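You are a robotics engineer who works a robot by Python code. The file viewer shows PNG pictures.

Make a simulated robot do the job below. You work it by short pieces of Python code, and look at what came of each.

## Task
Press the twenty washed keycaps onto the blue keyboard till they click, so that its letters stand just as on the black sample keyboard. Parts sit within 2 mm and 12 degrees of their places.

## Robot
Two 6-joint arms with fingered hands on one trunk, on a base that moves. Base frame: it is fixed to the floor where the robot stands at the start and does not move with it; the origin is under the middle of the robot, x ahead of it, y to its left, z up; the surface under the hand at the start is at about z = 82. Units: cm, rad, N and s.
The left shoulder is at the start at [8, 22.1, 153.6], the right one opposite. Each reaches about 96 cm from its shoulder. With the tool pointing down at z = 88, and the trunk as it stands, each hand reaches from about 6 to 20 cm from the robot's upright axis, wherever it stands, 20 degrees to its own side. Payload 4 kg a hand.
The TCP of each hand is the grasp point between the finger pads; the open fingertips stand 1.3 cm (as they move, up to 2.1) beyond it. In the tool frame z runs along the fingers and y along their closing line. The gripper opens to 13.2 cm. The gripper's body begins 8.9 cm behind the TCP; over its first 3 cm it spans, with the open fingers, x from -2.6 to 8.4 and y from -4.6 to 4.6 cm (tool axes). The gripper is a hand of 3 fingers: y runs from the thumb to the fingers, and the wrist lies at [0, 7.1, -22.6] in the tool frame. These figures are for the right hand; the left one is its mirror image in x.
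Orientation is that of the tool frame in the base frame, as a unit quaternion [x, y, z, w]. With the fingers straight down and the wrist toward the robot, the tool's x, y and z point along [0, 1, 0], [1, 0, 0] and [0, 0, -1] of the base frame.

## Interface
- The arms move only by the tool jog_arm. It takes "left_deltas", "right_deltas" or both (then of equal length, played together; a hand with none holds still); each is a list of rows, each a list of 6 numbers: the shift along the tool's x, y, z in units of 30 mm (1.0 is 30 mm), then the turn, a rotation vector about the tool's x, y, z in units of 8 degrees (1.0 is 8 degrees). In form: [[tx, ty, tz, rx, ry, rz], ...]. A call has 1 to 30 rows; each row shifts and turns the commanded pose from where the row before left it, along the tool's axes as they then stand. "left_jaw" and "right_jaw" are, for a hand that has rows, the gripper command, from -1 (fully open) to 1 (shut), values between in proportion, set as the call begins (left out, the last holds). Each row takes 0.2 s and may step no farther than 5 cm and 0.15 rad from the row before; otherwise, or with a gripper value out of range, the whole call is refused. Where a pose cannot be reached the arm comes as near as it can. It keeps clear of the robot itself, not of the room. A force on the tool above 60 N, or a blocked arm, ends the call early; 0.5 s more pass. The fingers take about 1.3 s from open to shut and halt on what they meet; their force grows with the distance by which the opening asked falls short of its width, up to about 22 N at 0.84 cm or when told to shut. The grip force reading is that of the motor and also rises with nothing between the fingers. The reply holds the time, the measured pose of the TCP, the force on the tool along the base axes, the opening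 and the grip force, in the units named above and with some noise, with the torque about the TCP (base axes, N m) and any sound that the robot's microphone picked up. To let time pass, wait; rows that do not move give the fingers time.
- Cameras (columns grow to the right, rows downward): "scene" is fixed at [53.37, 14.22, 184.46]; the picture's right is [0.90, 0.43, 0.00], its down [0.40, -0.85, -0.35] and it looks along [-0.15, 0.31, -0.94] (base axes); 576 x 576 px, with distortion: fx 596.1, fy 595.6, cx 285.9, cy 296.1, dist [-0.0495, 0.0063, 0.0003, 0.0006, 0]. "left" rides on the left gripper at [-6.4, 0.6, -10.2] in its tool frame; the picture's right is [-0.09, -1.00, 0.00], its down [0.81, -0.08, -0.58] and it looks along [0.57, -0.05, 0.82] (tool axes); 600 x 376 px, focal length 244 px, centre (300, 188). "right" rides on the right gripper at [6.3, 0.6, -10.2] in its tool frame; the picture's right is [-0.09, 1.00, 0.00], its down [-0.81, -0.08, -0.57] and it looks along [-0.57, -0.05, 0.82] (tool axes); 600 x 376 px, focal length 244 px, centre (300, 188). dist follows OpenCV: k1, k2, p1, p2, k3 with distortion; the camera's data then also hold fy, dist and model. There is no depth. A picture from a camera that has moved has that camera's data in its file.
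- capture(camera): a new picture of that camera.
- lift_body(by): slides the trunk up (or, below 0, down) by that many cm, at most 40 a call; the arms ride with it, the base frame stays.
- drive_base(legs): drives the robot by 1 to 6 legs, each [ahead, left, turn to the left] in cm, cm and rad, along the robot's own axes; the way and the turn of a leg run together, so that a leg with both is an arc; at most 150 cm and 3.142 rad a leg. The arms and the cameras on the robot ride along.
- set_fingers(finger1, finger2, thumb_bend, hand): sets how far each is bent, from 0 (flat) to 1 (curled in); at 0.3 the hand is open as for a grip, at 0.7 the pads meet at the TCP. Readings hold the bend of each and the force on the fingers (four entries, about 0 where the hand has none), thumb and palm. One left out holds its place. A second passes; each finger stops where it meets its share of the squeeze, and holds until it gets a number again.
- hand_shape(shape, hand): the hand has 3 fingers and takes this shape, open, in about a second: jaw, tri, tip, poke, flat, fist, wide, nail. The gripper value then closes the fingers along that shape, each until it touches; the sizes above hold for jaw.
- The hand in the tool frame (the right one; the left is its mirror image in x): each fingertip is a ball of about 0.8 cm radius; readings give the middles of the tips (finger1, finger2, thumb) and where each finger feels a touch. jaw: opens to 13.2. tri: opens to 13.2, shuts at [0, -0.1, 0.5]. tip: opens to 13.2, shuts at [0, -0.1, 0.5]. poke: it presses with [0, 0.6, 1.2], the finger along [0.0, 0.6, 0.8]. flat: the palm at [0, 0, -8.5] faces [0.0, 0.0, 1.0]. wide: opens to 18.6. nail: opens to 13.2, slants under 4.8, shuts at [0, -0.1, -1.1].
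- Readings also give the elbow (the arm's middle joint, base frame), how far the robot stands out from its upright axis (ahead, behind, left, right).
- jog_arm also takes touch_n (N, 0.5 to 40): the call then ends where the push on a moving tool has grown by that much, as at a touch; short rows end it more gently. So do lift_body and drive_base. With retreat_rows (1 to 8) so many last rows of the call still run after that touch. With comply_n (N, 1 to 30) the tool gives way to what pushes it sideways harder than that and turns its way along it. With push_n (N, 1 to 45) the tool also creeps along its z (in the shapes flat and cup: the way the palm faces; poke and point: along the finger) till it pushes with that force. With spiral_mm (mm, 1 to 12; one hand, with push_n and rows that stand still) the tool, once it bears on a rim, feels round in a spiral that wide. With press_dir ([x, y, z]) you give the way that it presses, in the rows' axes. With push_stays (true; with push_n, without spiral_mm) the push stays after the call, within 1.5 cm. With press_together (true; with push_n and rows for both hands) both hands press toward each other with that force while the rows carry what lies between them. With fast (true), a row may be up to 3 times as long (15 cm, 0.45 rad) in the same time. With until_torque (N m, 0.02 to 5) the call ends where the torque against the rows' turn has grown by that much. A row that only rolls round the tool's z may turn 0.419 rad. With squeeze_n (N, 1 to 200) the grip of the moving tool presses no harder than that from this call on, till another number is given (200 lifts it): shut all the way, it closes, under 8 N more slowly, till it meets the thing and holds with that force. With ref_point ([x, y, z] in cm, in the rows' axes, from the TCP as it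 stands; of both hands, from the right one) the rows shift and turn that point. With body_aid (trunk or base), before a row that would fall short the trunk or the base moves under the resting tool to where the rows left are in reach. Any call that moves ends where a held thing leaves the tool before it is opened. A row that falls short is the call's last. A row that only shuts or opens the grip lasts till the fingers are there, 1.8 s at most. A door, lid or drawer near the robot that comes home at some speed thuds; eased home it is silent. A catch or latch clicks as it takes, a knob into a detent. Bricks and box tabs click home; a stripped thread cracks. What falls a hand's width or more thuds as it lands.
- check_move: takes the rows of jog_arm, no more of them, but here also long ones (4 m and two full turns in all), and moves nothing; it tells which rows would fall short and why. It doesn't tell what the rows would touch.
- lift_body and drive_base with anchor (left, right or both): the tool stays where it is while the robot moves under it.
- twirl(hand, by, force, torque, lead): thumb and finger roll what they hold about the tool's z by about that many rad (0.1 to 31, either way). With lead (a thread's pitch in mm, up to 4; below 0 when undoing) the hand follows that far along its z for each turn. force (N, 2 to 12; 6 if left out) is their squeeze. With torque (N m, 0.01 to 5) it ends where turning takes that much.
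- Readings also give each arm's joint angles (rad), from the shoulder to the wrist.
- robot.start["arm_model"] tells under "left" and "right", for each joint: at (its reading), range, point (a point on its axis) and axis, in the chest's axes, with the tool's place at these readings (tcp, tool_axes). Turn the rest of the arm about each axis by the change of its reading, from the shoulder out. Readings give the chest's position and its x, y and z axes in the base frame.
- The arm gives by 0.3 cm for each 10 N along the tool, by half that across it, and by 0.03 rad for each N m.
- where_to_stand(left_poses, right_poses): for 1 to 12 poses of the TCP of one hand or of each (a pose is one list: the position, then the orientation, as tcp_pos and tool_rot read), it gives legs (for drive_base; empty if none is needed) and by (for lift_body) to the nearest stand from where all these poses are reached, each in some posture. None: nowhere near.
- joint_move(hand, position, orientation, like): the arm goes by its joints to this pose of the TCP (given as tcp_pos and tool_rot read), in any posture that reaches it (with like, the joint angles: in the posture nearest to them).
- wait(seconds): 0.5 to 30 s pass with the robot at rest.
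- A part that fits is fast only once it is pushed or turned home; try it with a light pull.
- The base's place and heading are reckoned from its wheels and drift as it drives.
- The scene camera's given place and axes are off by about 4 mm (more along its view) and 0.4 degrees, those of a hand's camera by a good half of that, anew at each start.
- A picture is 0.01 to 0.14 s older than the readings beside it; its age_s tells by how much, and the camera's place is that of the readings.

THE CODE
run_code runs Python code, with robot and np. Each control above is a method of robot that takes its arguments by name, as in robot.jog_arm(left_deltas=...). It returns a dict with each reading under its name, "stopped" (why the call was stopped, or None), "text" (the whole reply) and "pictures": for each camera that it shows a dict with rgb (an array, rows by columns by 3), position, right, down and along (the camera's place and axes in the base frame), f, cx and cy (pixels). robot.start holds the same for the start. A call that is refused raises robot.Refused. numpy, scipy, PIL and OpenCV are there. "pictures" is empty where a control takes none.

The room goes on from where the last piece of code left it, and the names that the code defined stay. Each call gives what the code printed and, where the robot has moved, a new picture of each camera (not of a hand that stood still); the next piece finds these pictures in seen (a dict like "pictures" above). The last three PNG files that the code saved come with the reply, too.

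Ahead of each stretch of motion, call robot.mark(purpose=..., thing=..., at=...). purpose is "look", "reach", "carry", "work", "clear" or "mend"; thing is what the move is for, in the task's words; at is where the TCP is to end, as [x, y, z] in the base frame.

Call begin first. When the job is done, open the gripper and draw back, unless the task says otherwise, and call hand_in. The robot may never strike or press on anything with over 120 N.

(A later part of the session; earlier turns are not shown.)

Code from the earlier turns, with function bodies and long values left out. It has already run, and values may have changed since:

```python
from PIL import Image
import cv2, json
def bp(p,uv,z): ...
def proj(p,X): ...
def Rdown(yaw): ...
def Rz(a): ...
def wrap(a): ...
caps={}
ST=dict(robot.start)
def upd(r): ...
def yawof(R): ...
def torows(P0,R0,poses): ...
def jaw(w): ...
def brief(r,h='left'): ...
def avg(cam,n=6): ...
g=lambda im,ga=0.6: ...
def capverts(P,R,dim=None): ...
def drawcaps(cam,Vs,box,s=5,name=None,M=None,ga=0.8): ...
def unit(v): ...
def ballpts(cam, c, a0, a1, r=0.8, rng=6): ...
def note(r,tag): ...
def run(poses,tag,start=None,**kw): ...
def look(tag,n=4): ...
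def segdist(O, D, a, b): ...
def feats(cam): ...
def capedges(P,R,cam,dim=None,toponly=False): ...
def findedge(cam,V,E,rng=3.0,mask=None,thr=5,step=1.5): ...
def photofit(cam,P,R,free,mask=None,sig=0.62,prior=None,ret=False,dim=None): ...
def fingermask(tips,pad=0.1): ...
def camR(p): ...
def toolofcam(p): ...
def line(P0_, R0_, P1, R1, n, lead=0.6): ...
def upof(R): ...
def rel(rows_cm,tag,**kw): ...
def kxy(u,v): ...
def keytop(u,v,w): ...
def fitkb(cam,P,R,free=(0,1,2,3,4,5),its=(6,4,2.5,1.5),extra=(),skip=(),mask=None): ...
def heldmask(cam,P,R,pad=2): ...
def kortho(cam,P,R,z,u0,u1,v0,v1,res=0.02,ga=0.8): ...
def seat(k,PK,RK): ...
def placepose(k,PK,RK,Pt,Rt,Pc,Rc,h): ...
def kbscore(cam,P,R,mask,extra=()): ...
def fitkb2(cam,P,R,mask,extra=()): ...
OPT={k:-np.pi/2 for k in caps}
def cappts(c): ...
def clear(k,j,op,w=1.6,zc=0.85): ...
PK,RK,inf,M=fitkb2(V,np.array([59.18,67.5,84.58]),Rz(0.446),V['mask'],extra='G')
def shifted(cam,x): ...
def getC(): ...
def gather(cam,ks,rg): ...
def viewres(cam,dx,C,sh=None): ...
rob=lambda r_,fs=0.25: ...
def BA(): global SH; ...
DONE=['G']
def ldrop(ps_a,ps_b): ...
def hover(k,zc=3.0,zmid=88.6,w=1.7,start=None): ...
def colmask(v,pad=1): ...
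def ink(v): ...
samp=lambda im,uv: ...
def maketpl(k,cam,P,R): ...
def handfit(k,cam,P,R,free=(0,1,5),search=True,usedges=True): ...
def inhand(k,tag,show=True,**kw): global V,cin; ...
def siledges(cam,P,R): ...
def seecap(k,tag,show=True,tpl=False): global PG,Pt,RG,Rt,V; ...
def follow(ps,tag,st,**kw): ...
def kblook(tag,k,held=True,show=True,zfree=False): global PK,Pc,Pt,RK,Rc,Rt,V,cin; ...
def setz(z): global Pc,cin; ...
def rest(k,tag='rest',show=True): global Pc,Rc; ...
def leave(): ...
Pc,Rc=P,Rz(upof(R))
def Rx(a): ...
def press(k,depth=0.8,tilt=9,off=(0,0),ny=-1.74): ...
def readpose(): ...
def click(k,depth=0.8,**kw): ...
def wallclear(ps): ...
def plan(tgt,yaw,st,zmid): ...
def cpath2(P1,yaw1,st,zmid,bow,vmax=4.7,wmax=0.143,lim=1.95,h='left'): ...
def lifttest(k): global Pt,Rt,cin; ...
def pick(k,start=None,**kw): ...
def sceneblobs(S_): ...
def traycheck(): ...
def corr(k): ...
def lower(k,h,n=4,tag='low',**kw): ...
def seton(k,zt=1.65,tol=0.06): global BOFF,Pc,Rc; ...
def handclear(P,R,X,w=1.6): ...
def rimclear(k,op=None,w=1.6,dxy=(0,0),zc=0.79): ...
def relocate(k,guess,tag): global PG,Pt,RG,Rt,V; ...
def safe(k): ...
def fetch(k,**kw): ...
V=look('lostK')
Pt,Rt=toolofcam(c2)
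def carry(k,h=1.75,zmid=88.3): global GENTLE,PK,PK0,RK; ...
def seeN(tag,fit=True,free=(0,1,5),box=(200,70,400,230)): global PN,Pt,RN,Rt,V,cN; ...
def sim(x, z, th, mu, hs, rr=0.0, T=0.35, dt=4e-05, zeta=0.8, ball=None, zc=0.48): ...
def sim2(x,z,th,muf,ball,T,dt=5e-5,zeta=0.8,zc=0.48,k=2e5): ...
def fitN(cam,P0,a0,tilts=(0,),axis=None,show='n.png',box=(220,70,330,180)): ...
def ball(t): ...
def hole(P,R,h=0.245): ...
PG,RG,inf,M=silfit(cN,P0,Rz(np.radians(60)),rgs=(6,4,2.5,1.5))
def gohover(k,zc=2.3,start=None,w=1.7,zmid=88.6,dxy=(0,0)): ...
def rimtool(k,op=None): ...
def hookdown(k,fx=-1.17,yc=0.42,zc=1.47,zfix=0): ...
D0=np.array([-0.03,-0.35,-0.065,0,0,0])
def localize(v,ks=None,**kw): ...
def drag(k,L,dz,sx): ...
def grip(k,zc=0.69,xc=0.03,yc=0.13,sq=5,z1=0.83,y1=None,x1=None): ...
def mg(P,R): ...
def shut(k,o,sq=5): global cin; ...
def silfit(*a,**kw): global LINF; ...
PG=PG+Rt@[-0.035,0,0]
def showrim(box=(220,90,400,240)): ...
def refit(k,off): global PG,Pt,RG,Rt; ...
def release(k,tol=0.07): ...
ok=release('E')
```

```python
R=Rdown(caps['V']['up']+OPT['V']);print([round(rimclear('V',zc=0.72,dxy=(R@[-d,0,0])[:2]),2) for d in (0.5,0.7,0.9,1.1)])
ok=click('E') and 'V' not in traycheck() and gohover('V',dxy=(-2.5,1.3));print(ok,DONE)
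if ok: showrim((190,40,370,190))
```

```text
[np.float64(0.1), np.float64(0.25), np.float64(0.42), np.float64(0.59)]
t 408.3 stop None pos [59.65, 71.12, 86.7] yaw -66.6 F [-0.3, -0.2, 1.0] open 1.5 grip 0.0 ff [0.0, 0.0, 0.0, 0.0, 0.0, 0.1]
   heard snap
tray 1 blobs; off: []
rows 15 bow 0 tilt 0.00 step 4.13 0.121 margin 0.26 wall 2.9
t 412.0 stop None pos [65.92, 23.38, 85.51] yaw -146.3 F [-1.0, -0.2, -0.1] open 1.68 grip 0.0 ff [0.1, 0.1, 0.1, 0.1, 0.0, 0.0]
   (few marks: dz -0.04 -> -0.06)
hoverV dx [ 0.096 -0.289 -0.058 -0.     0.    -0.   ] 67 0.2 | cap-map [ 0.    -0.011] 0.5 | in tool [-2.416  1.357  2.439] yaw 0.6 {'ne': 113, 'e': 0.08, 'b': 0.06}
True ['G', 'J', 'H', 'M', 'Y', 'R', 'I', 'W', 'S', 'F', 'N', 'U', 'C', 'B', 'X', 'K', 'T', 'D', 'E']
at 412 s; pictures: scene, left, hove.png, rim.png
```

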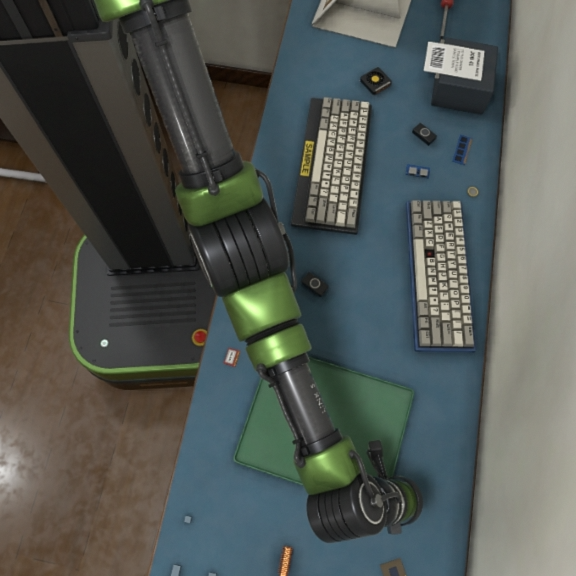

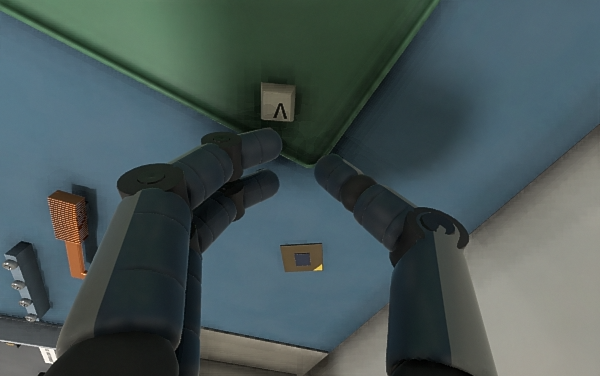

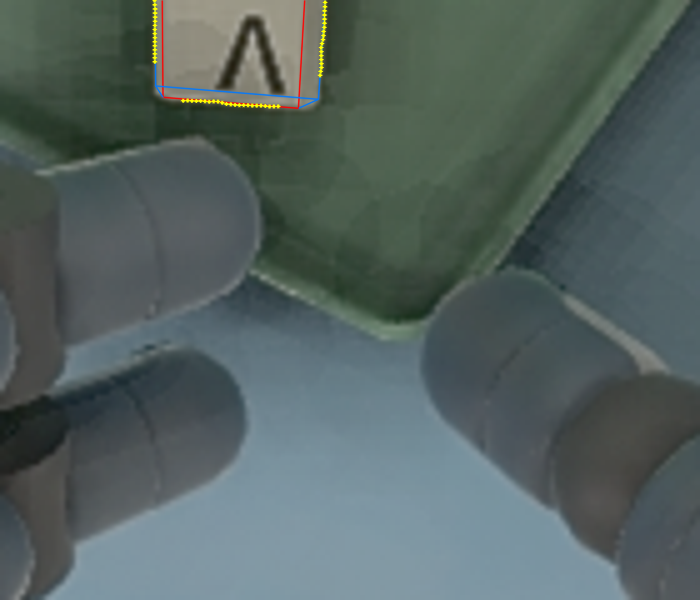

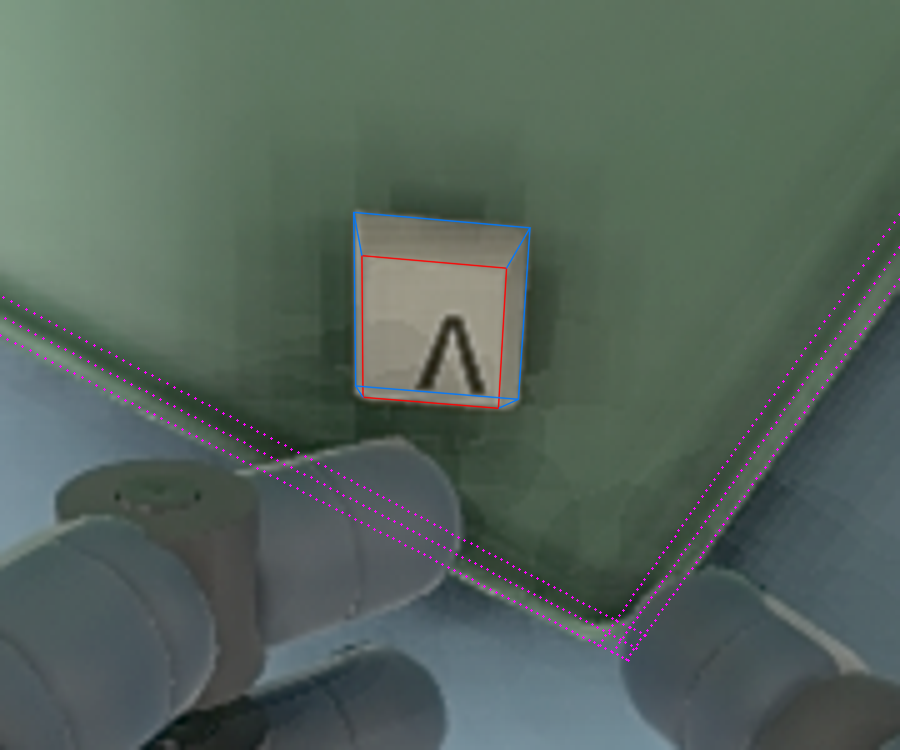

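```python
d=Rt.T@(PG-Pt)-[-2.58,1.56,1.49]
robot.mark(purpose='work',thing='keycap V (nudge it off the tray rim)',at=[float(x) for x in Pt+Rt@(d+[-1.15,0,0])])
r=rel([d*[0.45,0.45,0.25],d*[0.45,0.45,0.42],d*[0.1,0.1,0.25],d*[0,0,0.08]],'hookV',touch_n=3);seecap('V','hookV',tpl=True,show=False)
z=np.mean([(Rt.T@(PG-Pt))[2],ST['left_tcp_pos'][2]-83.18,1.45]);print('z',z)
if max(r['left_finger forces'])<1.5 and 1.3<z<1.65:
    dz=float(np.clip(z-1.45,-0.1,0.15)) if max(r['left_finger forces'])<0.3 else -0.08
    rows=[[-0.1,0,dz],[-0.28,0,0],[-0.36,0,0],[-0.28,0,0],[-0.12,0,0],[0.15,0.2,-0.08],[0.1,0.55,-0.08],[-0.15,0.5,0],[-0.8,0.18,0],[-1.1,0,0],[-0.55,0,0]]
    r=rel(rows,'dragV',touch_n=5);relocate('V',(0.05,0.13),'dragV')
```

```text
t 413.8 stop None pos [65.98, 23.23, 84.53] yaw -146.3 F [0.0, 0.4, -0.6] open 1.68 grip 0.0 ff [0.0, 0.1, 0.1, 0.0, 0.1, 0.0]
    tips [[-1.19, 1.59, 0.47], [1.23, 1.67, 0.49], [-0.07, -1.77, 0.41]] touch None 
   (few marks: dz -0.07 -> -0.07)
hookV dx [ 0.028 -0.255 -0.067  0.     0.    -0.   ] 69 0.21 | cap-map [-0.005 -0.013] 0.6 | in tool [-2.565  1.542  1.324] yaw 0.7 {'ncc': 0.98, 'ne': 126, 'e': 0.1}
z 1.3745021175217094
t 417.0 stop None pos [62.95, 25.4, 84.94] yaw -146.3 F [-0.1, 0.9, -0.8] open 1.68 grip 0.0 ff [0.1, 0.0, 0.1, 0.0, 0.0, 0.1]
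    tips [[-1.19, 1.59, 0.47], [1.23, 1.67, 0.49], [-0.07, -1.77, 0.41]] touch None 
dragV dx [ 0.028 -0.255 -0.065  0.     0.     0.   ] 0 0 in tool [0.096 0.216 1.628] yaw 1.4 {'ncc': 0.98, 'ne': 88, 'e': 0.23} rim 0.27
at 417 s; pictures: scene, left, l.png
```

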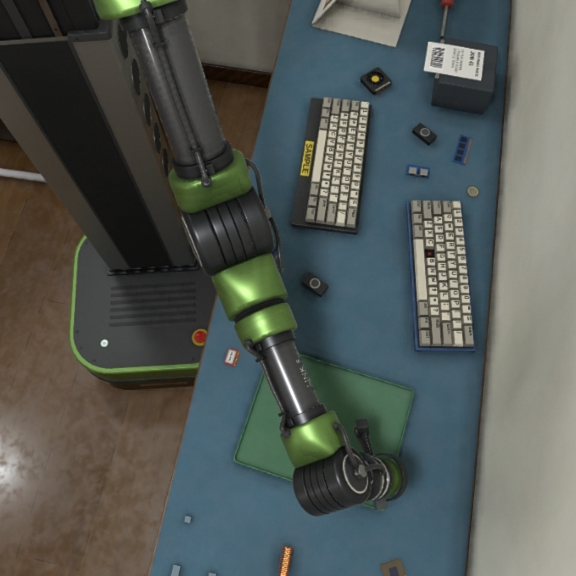

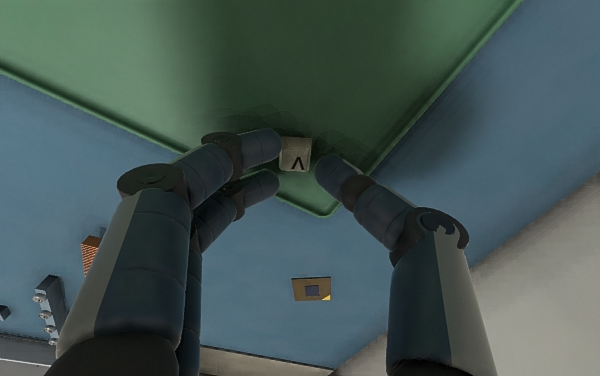

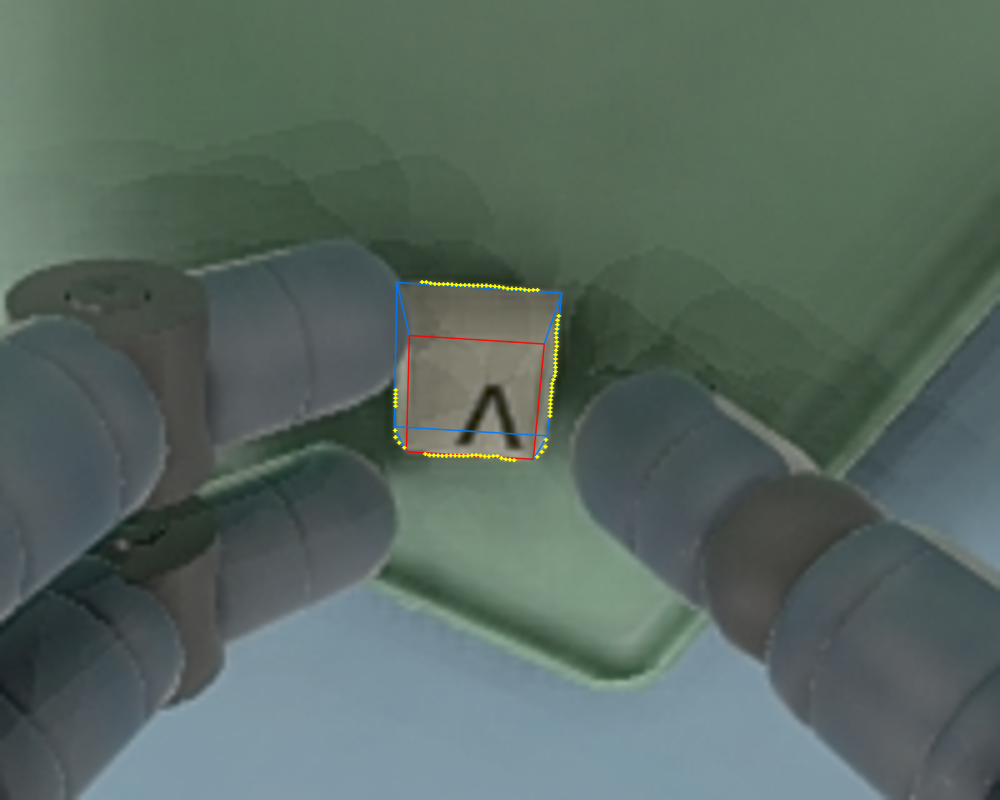

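```python
ok=grip('V',zc=0.68,xc=0.04) and carry('V') and seton('V');print(ok)
```

```text
t 418.4 stop None pos [62.82, 25.28, 84.04] yaw -144.8 F [0.1, -0.8, 0.4] open 1.68 grip 0.0 ff [0.0, 0.2, 0.1, 0.1, 0.0, 0.1]
downV dx [ 0.028 -0.255 -0.065  0.     0.     0.   ] 0 0 | cap-map [0.116 0.075] -0.9 | in tool [0.102 0.159 0.949] yaw -0.8 {'ncc': 0.98, 'ne': 101, 'e': 0.32}
t 419.4 stop None pos [62.94, 25.22, 83.87] yaw -144.8 F [-0.1, -0.6, 0.9] open 0.99 grip 5.1 ff [2.5, 2.5, 0.0, 0.0, 4.8, 0.0]
    tips [[-1.24, 1.28, 0.52], [1.22, 1.23, 0.47], [-0.04, -1.22, 0.37]] touch [[-0.87, 0.75, 0.67], [0.91, 0.76, 0.81], [0.0, -0.6, 0.64]] 
gripV dx [ 0.028 -0.255 -0.065  0.     0.     0.   ] 0 0 | cap-map [0.169 0.149] 0.5 | in tool [0.064 0.141 0.741] yaw 0.6 {'ncc': 0.98, 'ne': 58, 'e': 0.45}
   cin [0.065 0.141 0.744]
rows 16 bow 0 tilt 0.00 step 3.78 0.123 margin 0.17 wall 5.7
t 423.0 stop None pos [57.0, 67.59, 86.97] yaw -65.2 F [0.6, -0.5, 0.2] open 0.83 grip 5.0 ff [1.9, 2.3, 0.0, 0.0, 4.3, 0.0]
overV kb [59.119 67.532 84.557] 0.4487 [-0.  0.  1.] {'n': 862, 'med': 0.144, 'bias': -0.13} | tool to seat [-0.083 -0.105  2.423] axis [-0.002 -0.005 -1.   ]
   cap in tool [0.036 0.164 0.744] moved [-0.029  0.023  0.   ] | to seat [-0.05  -0.273  1.68 ] yaw -0.4 {'ncc': 0.97, 'ne': 55, 'e': 0.37}
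   6dof [-0.025  0.178  0.606] [ 0.051  0.051 -0.997] yaw 2.1 {'ncc': 0.98, 'ne': 56, 'e': 0.08}
t 424.2 stop None pos [56.88, 67.94, 86.15] yaw -65.0 F [-0.2, 0.5, -0.2] open 0.83 grip 4.6 ff [1.9, 2.3, 0.0, 0.0, 4.4, 0.2]
lowV kb [59.184 67.513 84.58 ] 0.4464 [-0.001 -0.002  1.   ] {'n': 872, 'med': 0.165, 'bias': -0.14} | tool to seat [-0.025  0.213  1.641] axis [-0.001 -0.003 -1.   ]
   cap in tool [-0.     0.17   0.684] moved [-0.002  0.004  0.   ] | to seat [-0.028  0.041  0.958] yaw 0.1 {'ncc': 0.97, 'ne': 52, 'e': 0.22}
t 425.1 stop None pos [56.9, 67.95, 86.16] yaw -65.0 F [1.0, 0.2, 1.0] open 1.35 grip 0.1 ff [0.0, 0.2, 0.0, 0.0, 0.0, 0.0]
    tips [[-1.26, 1.58, 0.52], [1.2, 1.64, 0.6], [-0.04, -1.65, 0.43]] touch None 
restV kb [59.19  67.513 84.579] 0.4467 [-0.001 -0.002  1.   ] {'n': 890, 'med': 0.163, 'bias': -0.14} | tool to seat [-0.003  0.217  1.655] axis [-0.002 -0.003 -1.   ]
   rests at [-0.042 -0.003  0.17 ] yaw -3.2 {'ncc': 0.98, 'ne': 55, 'e': 0.19} height if centred 0.09 | tilt fit [-0.031 -0.     0.17 ] [0.041 0.014 0.999] {'ncc': 0.98, 'ne': 38, 'e': 0.17}
True
at 425 s; pictures: scene, left, grip.png, rel.png, l.png
```

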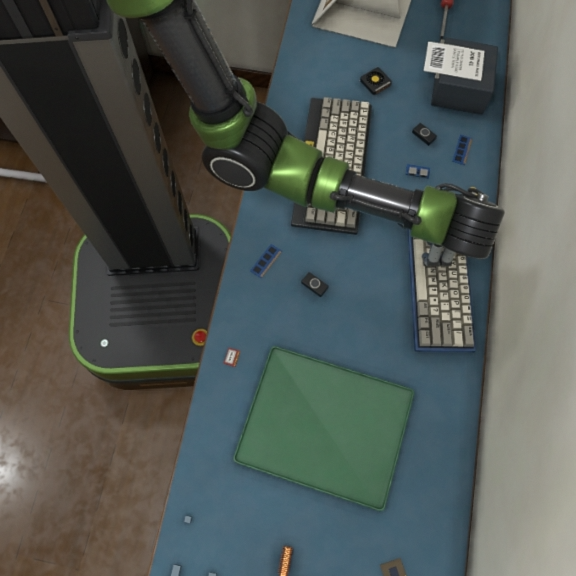

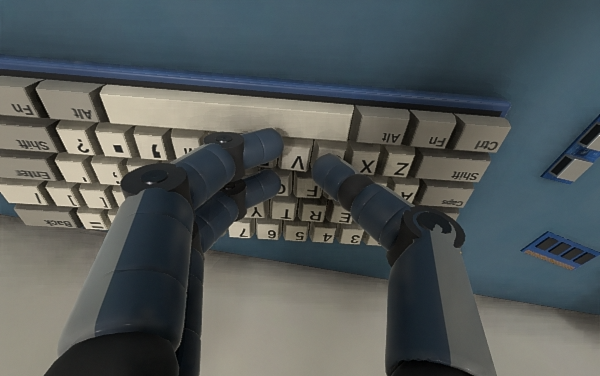

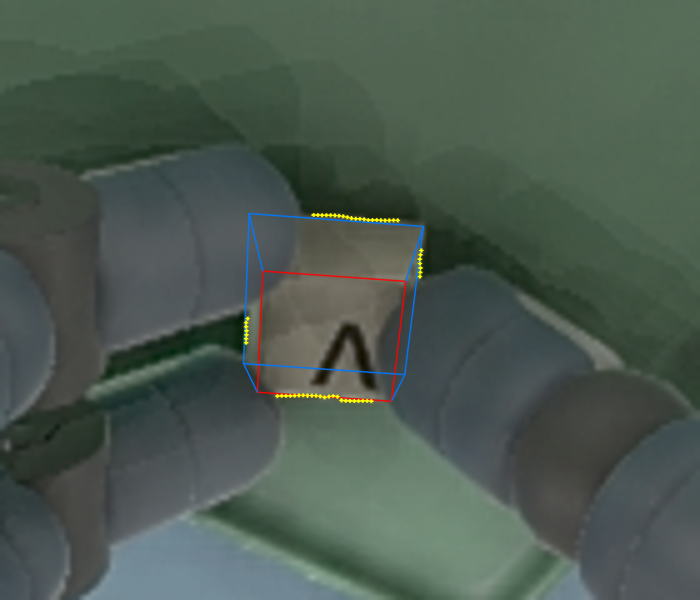

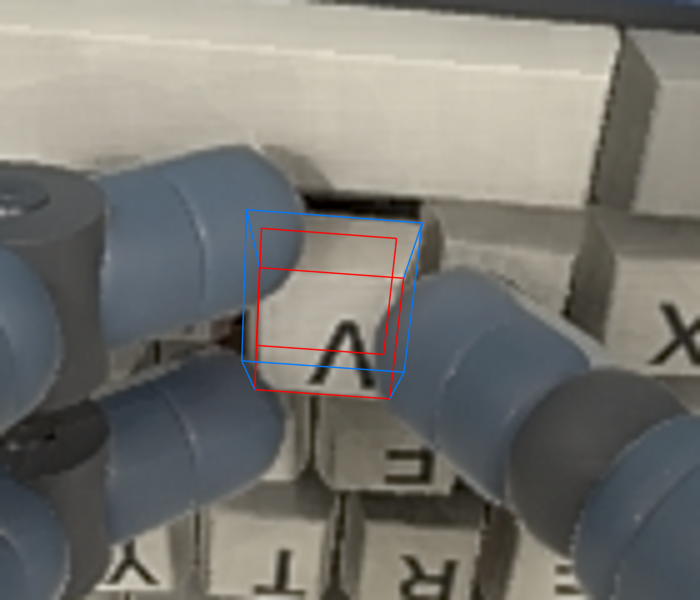

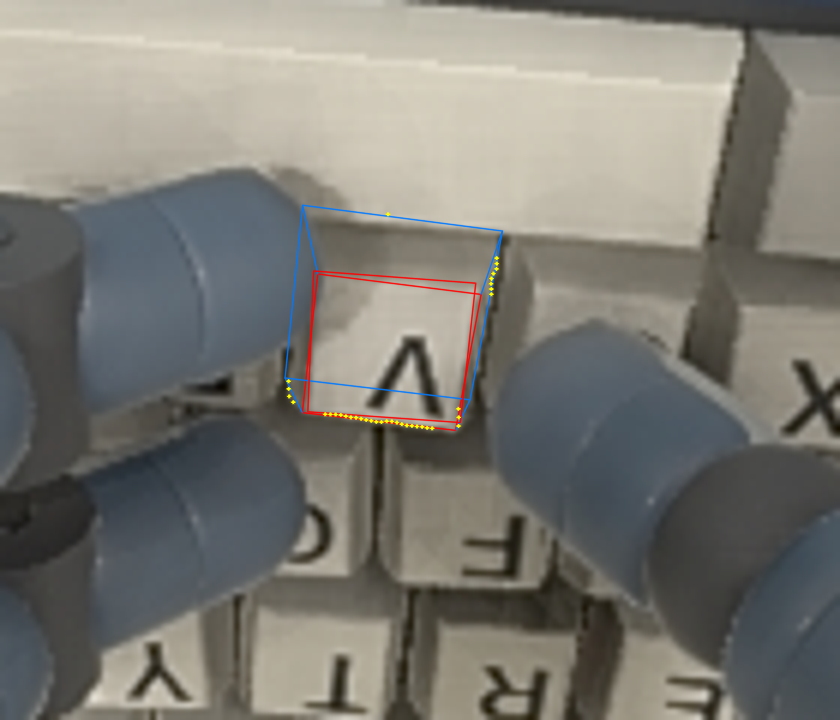

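```python
ps,rows=press('V',depth=0.8,ny=-1.62)
Pe,Re=ps[-1];R1=Rdown(upof(RK)-np.pi/2);P1=Pe+[0,0,2.6]
up=line(Pe,Re,P1,R1,4,lead=1.0)
r=note(robot.jog_arm(left_deltas=rows[:-2]+[[0]*6]+rows[-2:]+torows(Pe,Re,up)),'pressV');brief(r);print('heard',r.get('heard'))
if 'snap' in str(r.get('heard')):
    DONE.append('V');P2=seat('G',PK,RK)+[0,0,6.5]-RK[:,0]*1.5
    robot.mark(purpose='clear',thing='blue keyboard',at=[float(x) for x in P2])
    st=readpose();r=run(line(*st,P2,R1,7,lead=1.0),'rise',start=st,left_jaw=-1.0,squeeze_n=200)
    V=look('final',6);Image.fromarray(g(V['rgb'],0.8)[20:290,110:500]).resize((1560,1080),Image.BICUBIC).save('f.png')
print(len(DONE),DONE)
```

```text
t 429.6 stop None pos [57.61, 66.39, 89.4] yaw -64.3 F [-0.1, -0.2, -0.1] open 1.45 grip 0.1 ff [0.1, 0.1, 0.0, 0.1, 0.0, 0.0]
heard snap
t 431.2 stop None pos [57.99, 66.98, 90.92] yaw -64.5 F [-1.1, 0.1, 0.1] open 13.15 grip 0.0 ff [0.0, 0.0, 0.0, 0.1, 0.0, 0.0]
20 ['G', 'J', 'H', 'M', 'Y', 'R', 'I', 'W', 'S', 'F', 'N', 'U', 'C', 'B', 'X', 'K', 'T', 'D', 'E', 'V']
at 431 s; pictures: scene, left, f.png
```

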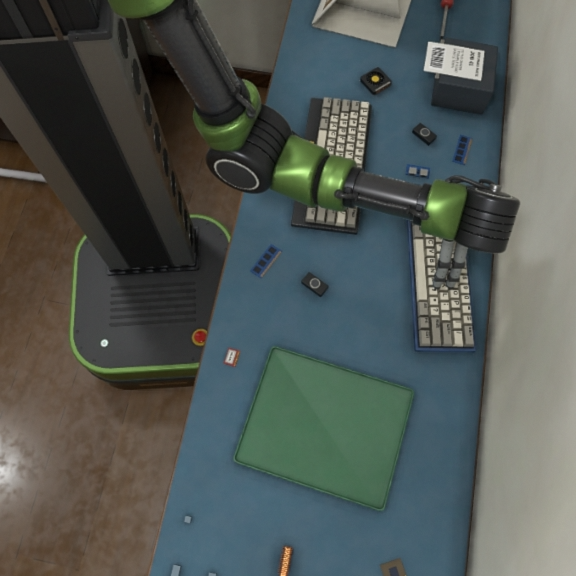

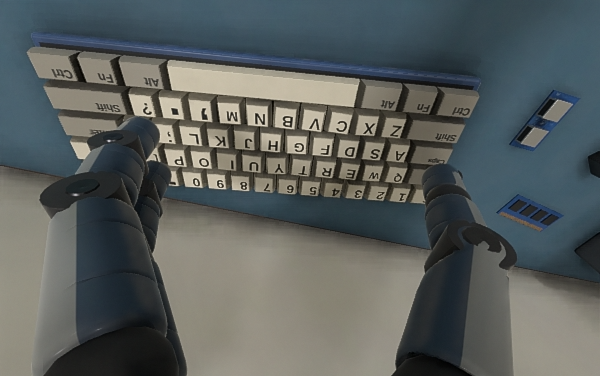

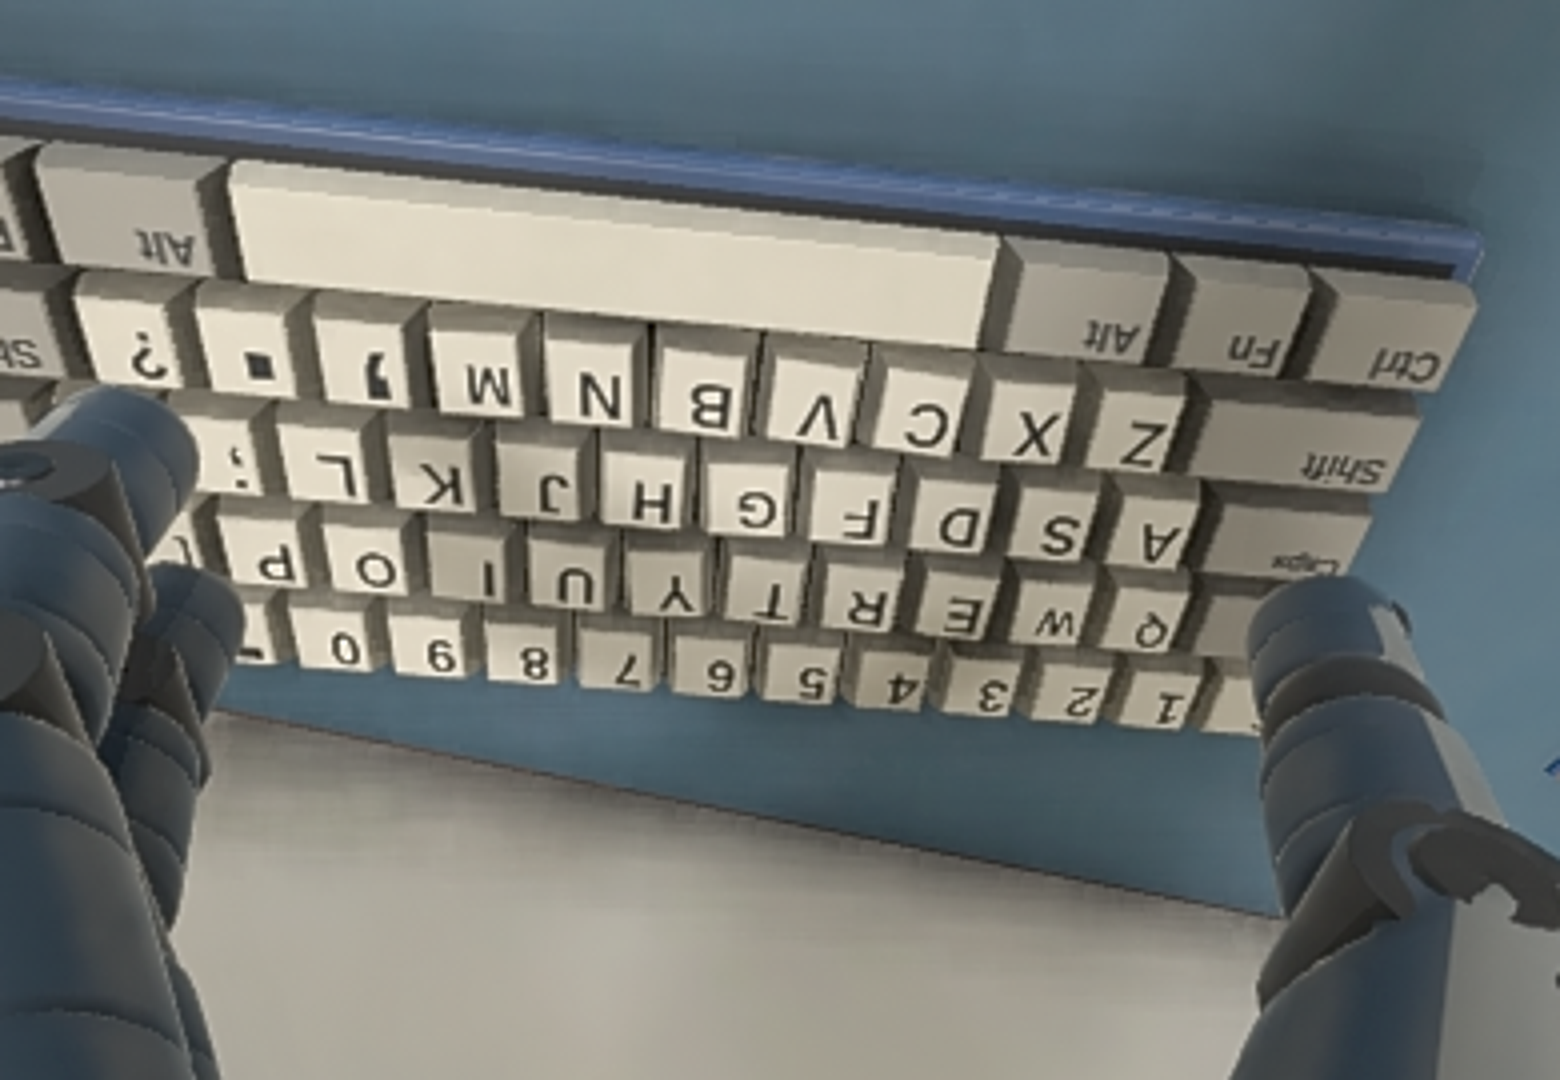

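```python
V['mask']=fingermask(V['tips'],0.3);V['mask2']=V['mask']
PK,RK,inf,M=fitkb2(V,PK,RK,V['mask2'],extra=[]);print(PK,upof(RK),inf)
res=0.016;us=np.arange(4.2,-4.4,-res);vs=np.arange(11,-11,-res);U_,W_=np.meshgrid(us,vs,indexing='ij');G0=seat('G',PK,RK)-RK[:,1]*0.5
X=G0+U_.reshape(-1,1)*RK[:,0]+W_.reshape(-1,1)*RK[:,1];uv=proj(V,X).astype(np.float32)
im=cv2.remap(g(V['rgb'],0.8),uv[:,0].reshape(U_.shape),uv[:,1].reshape(U_.shape),cv2.INTER_CUBIC)
for k in 'QWERTYUIOPASDFGHJKLZXCVBNM':
    try:Q=(capverts(seat(k,PK,RK),RK)[:4]-G0)@RK
    except Exception as e:continue
    cv2.polylines(im,[np.round(np.c_[(11-Q[:,1])/res,(4.2-Q[:,0])/res]).astype(np.int32)],True,(255,0,0) if k in DONE else (0,90,255),1,cv2.LINE_AA)
Image.fromarray(im).save('f.png')
for k in DONE:
    S_=seat(k,PK,RK);P,R,inf,M=handfit(k,V,S_,RK,search=False,usedges=False);print(k,np.round(RK.T@(P-S_),2)[:2],'%.1f'%np.degrees(wrap(upof(R)-upof(RK))),inf['ncc'],end=' | ')
```

```text
[59.287 67.41  84.673] 0.44882485000153144 {'n': 697, 'med': 0.108, 'bias': -0.12}
Traceback (most recent call last):
  File "code152", line 12, in <module>
    S_=seat(k,PK,RK);P,R,inf,M=handfit(k,V,S_,RK,search=False,usedges=False);print(k,np.round(RK.T@(P-S_),2)[:2],'%.1f'%np.degrees(wrap(upof(R)-upof(RK))),inf['ncc'],end=' | ')
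                               ~~~~~~~^^^^^^^^^^^^^^^^^^^^^^^^^^^^^^^^^^^^^^
  File "code47", line 19, in handfit
    cm=colmask(cam,1);cmf=ndi.binary_dilation(cm,iterations=1).astype(float);X,t,_=TPL[k];I=ndi.gaussian_filter(ink(cam),0.4);free=list(free)
                                                                                   ~~~^^^
KeyError: 'G'
at 431 s; pictures: f.png
```

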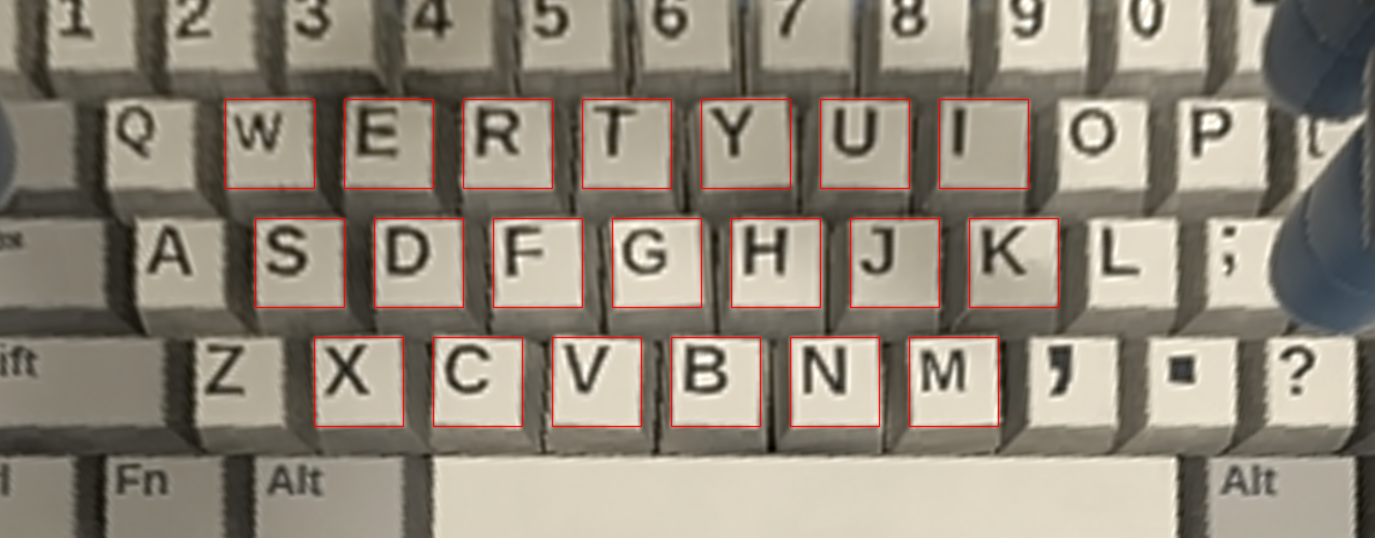

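```python
st=readpose();tgt=np.array([49.0,46.0,96.0]);ps=plan(tgt,np.radians(-115),st,96.0)
robot.mark(purpose='clear',thing='blue keyboard',at=[float(x) for x in tgt])
print(follow(ps,'back',st))
S=avg('scene',8)
def rect(c,a):
    res=0.025;U_,W_=np.meshgrid(np.arange(6.5,-6.5,-res),np.arange(17,-17,-res),indexing='ij');R=Rz(a)
    uv=proj(S,c+U_.reshape(-1,1)*R[:,0]+W_.reshape(-1,1)*R[:,1]).astype(np.float32);return cv2.remap(S['rgb'],uv[:,0].reshape(U_.shape),uv[:,1].reshape(U_.shape),cv2.INTER_CUBIC)
a,b=bp(S,[(346,99),(332,226)],84.6);cs=(a+b)/2;d=a-b
Image.fromarray(np.vstack([rect(cs,np.arctan2(d[1],d[0])-np.pi/2),rect(bp(S,[(441,274)],84.6)[0],upof(RK))])).save('f.png')
S0=robot.start['pictures']['scene']['rgb'];Image.fromarray(np.hstack([S0,S['rgb']])).resize((1728,864),Image.BICUBIC).save('s.png')
```

```text
rows 11 bow 0 tilt 0.13 step 3.26 0.129 margin 0.01 wall 5.0
t 433.9 stop None pos [48.89, 46.22, 96.13] yaw -115.0 F [1.1, 0.1, 0.3] open 13.16 grip 0.0 ff [0.1, 0.0, 0.0, 0.1, 0.1, 0.0]
True
at 434 s; pictures: scene, left, f.png, s.png
```

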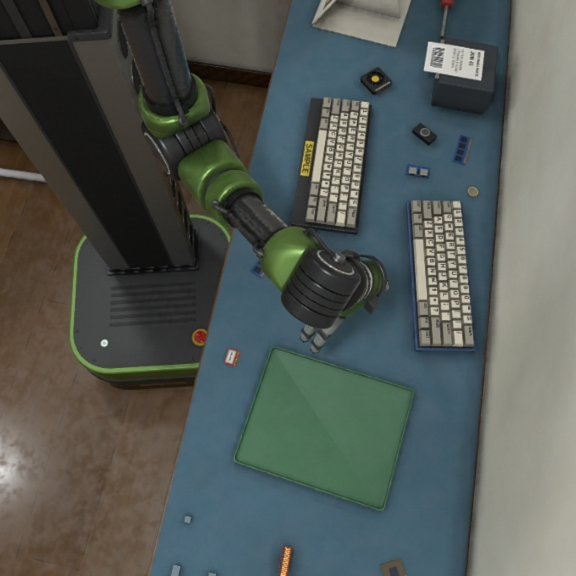

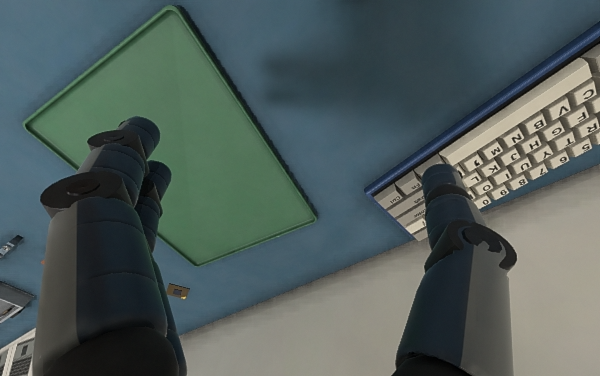

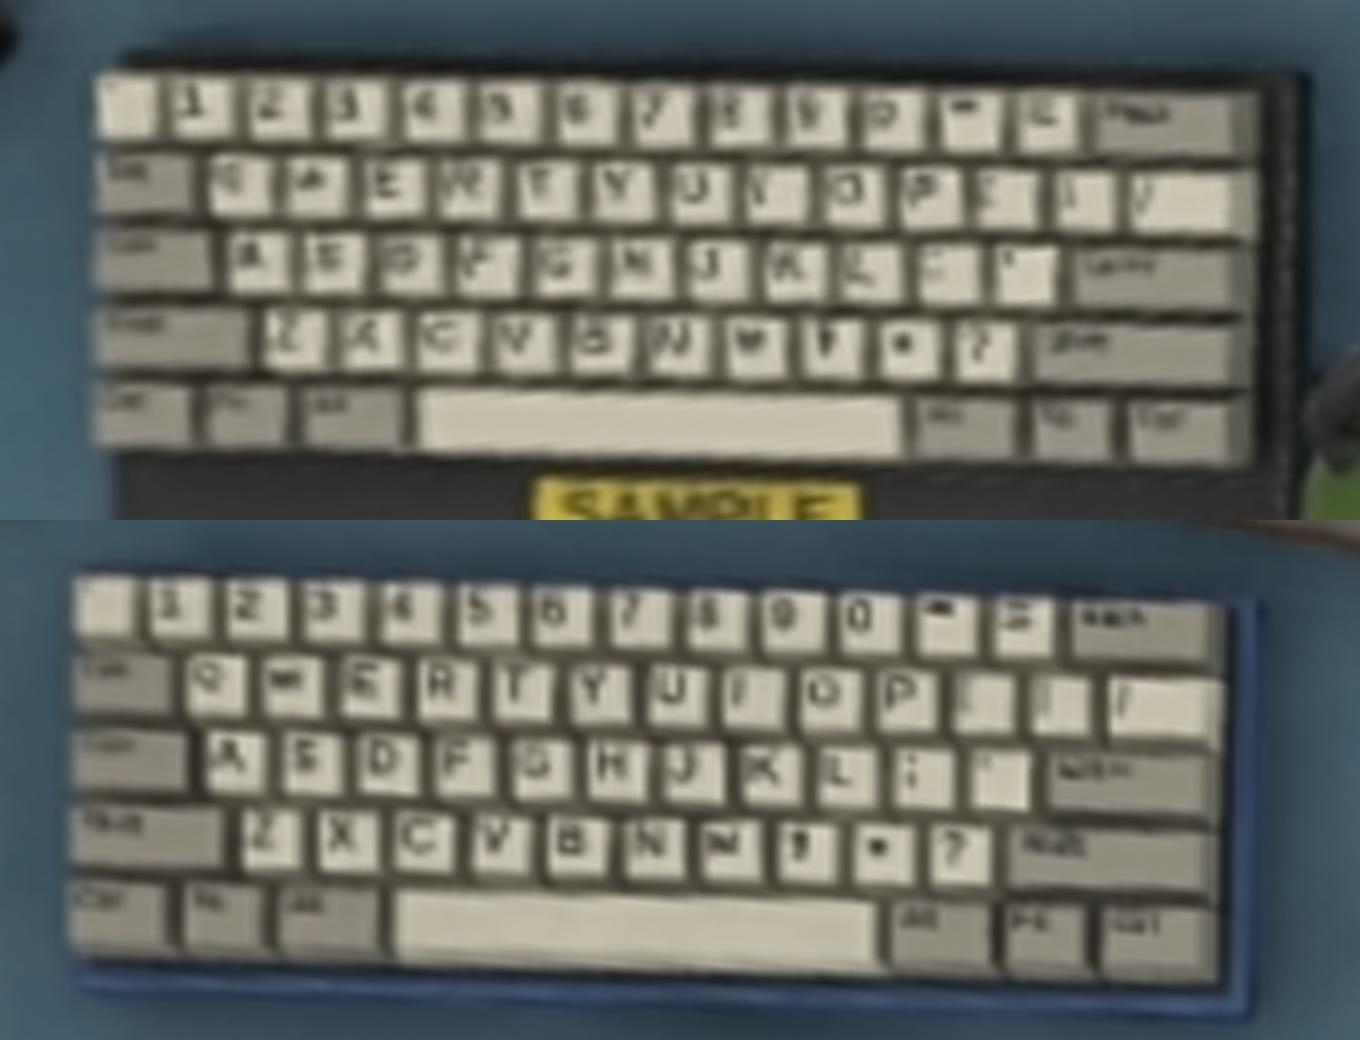

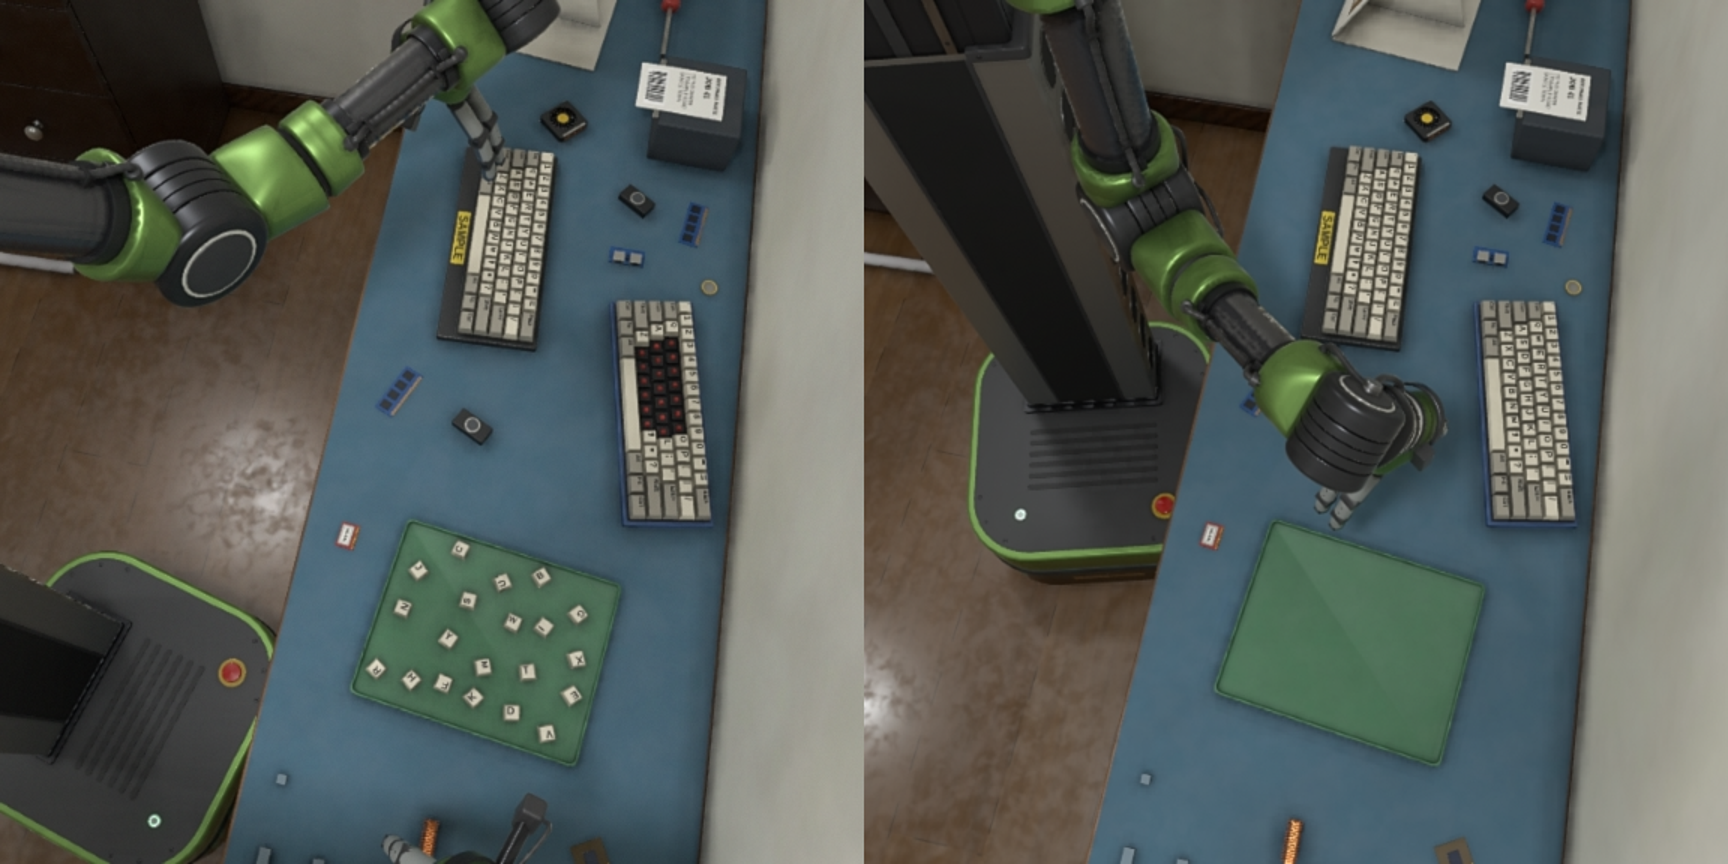

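Request:
hand_in()

```text
Handed in.
```

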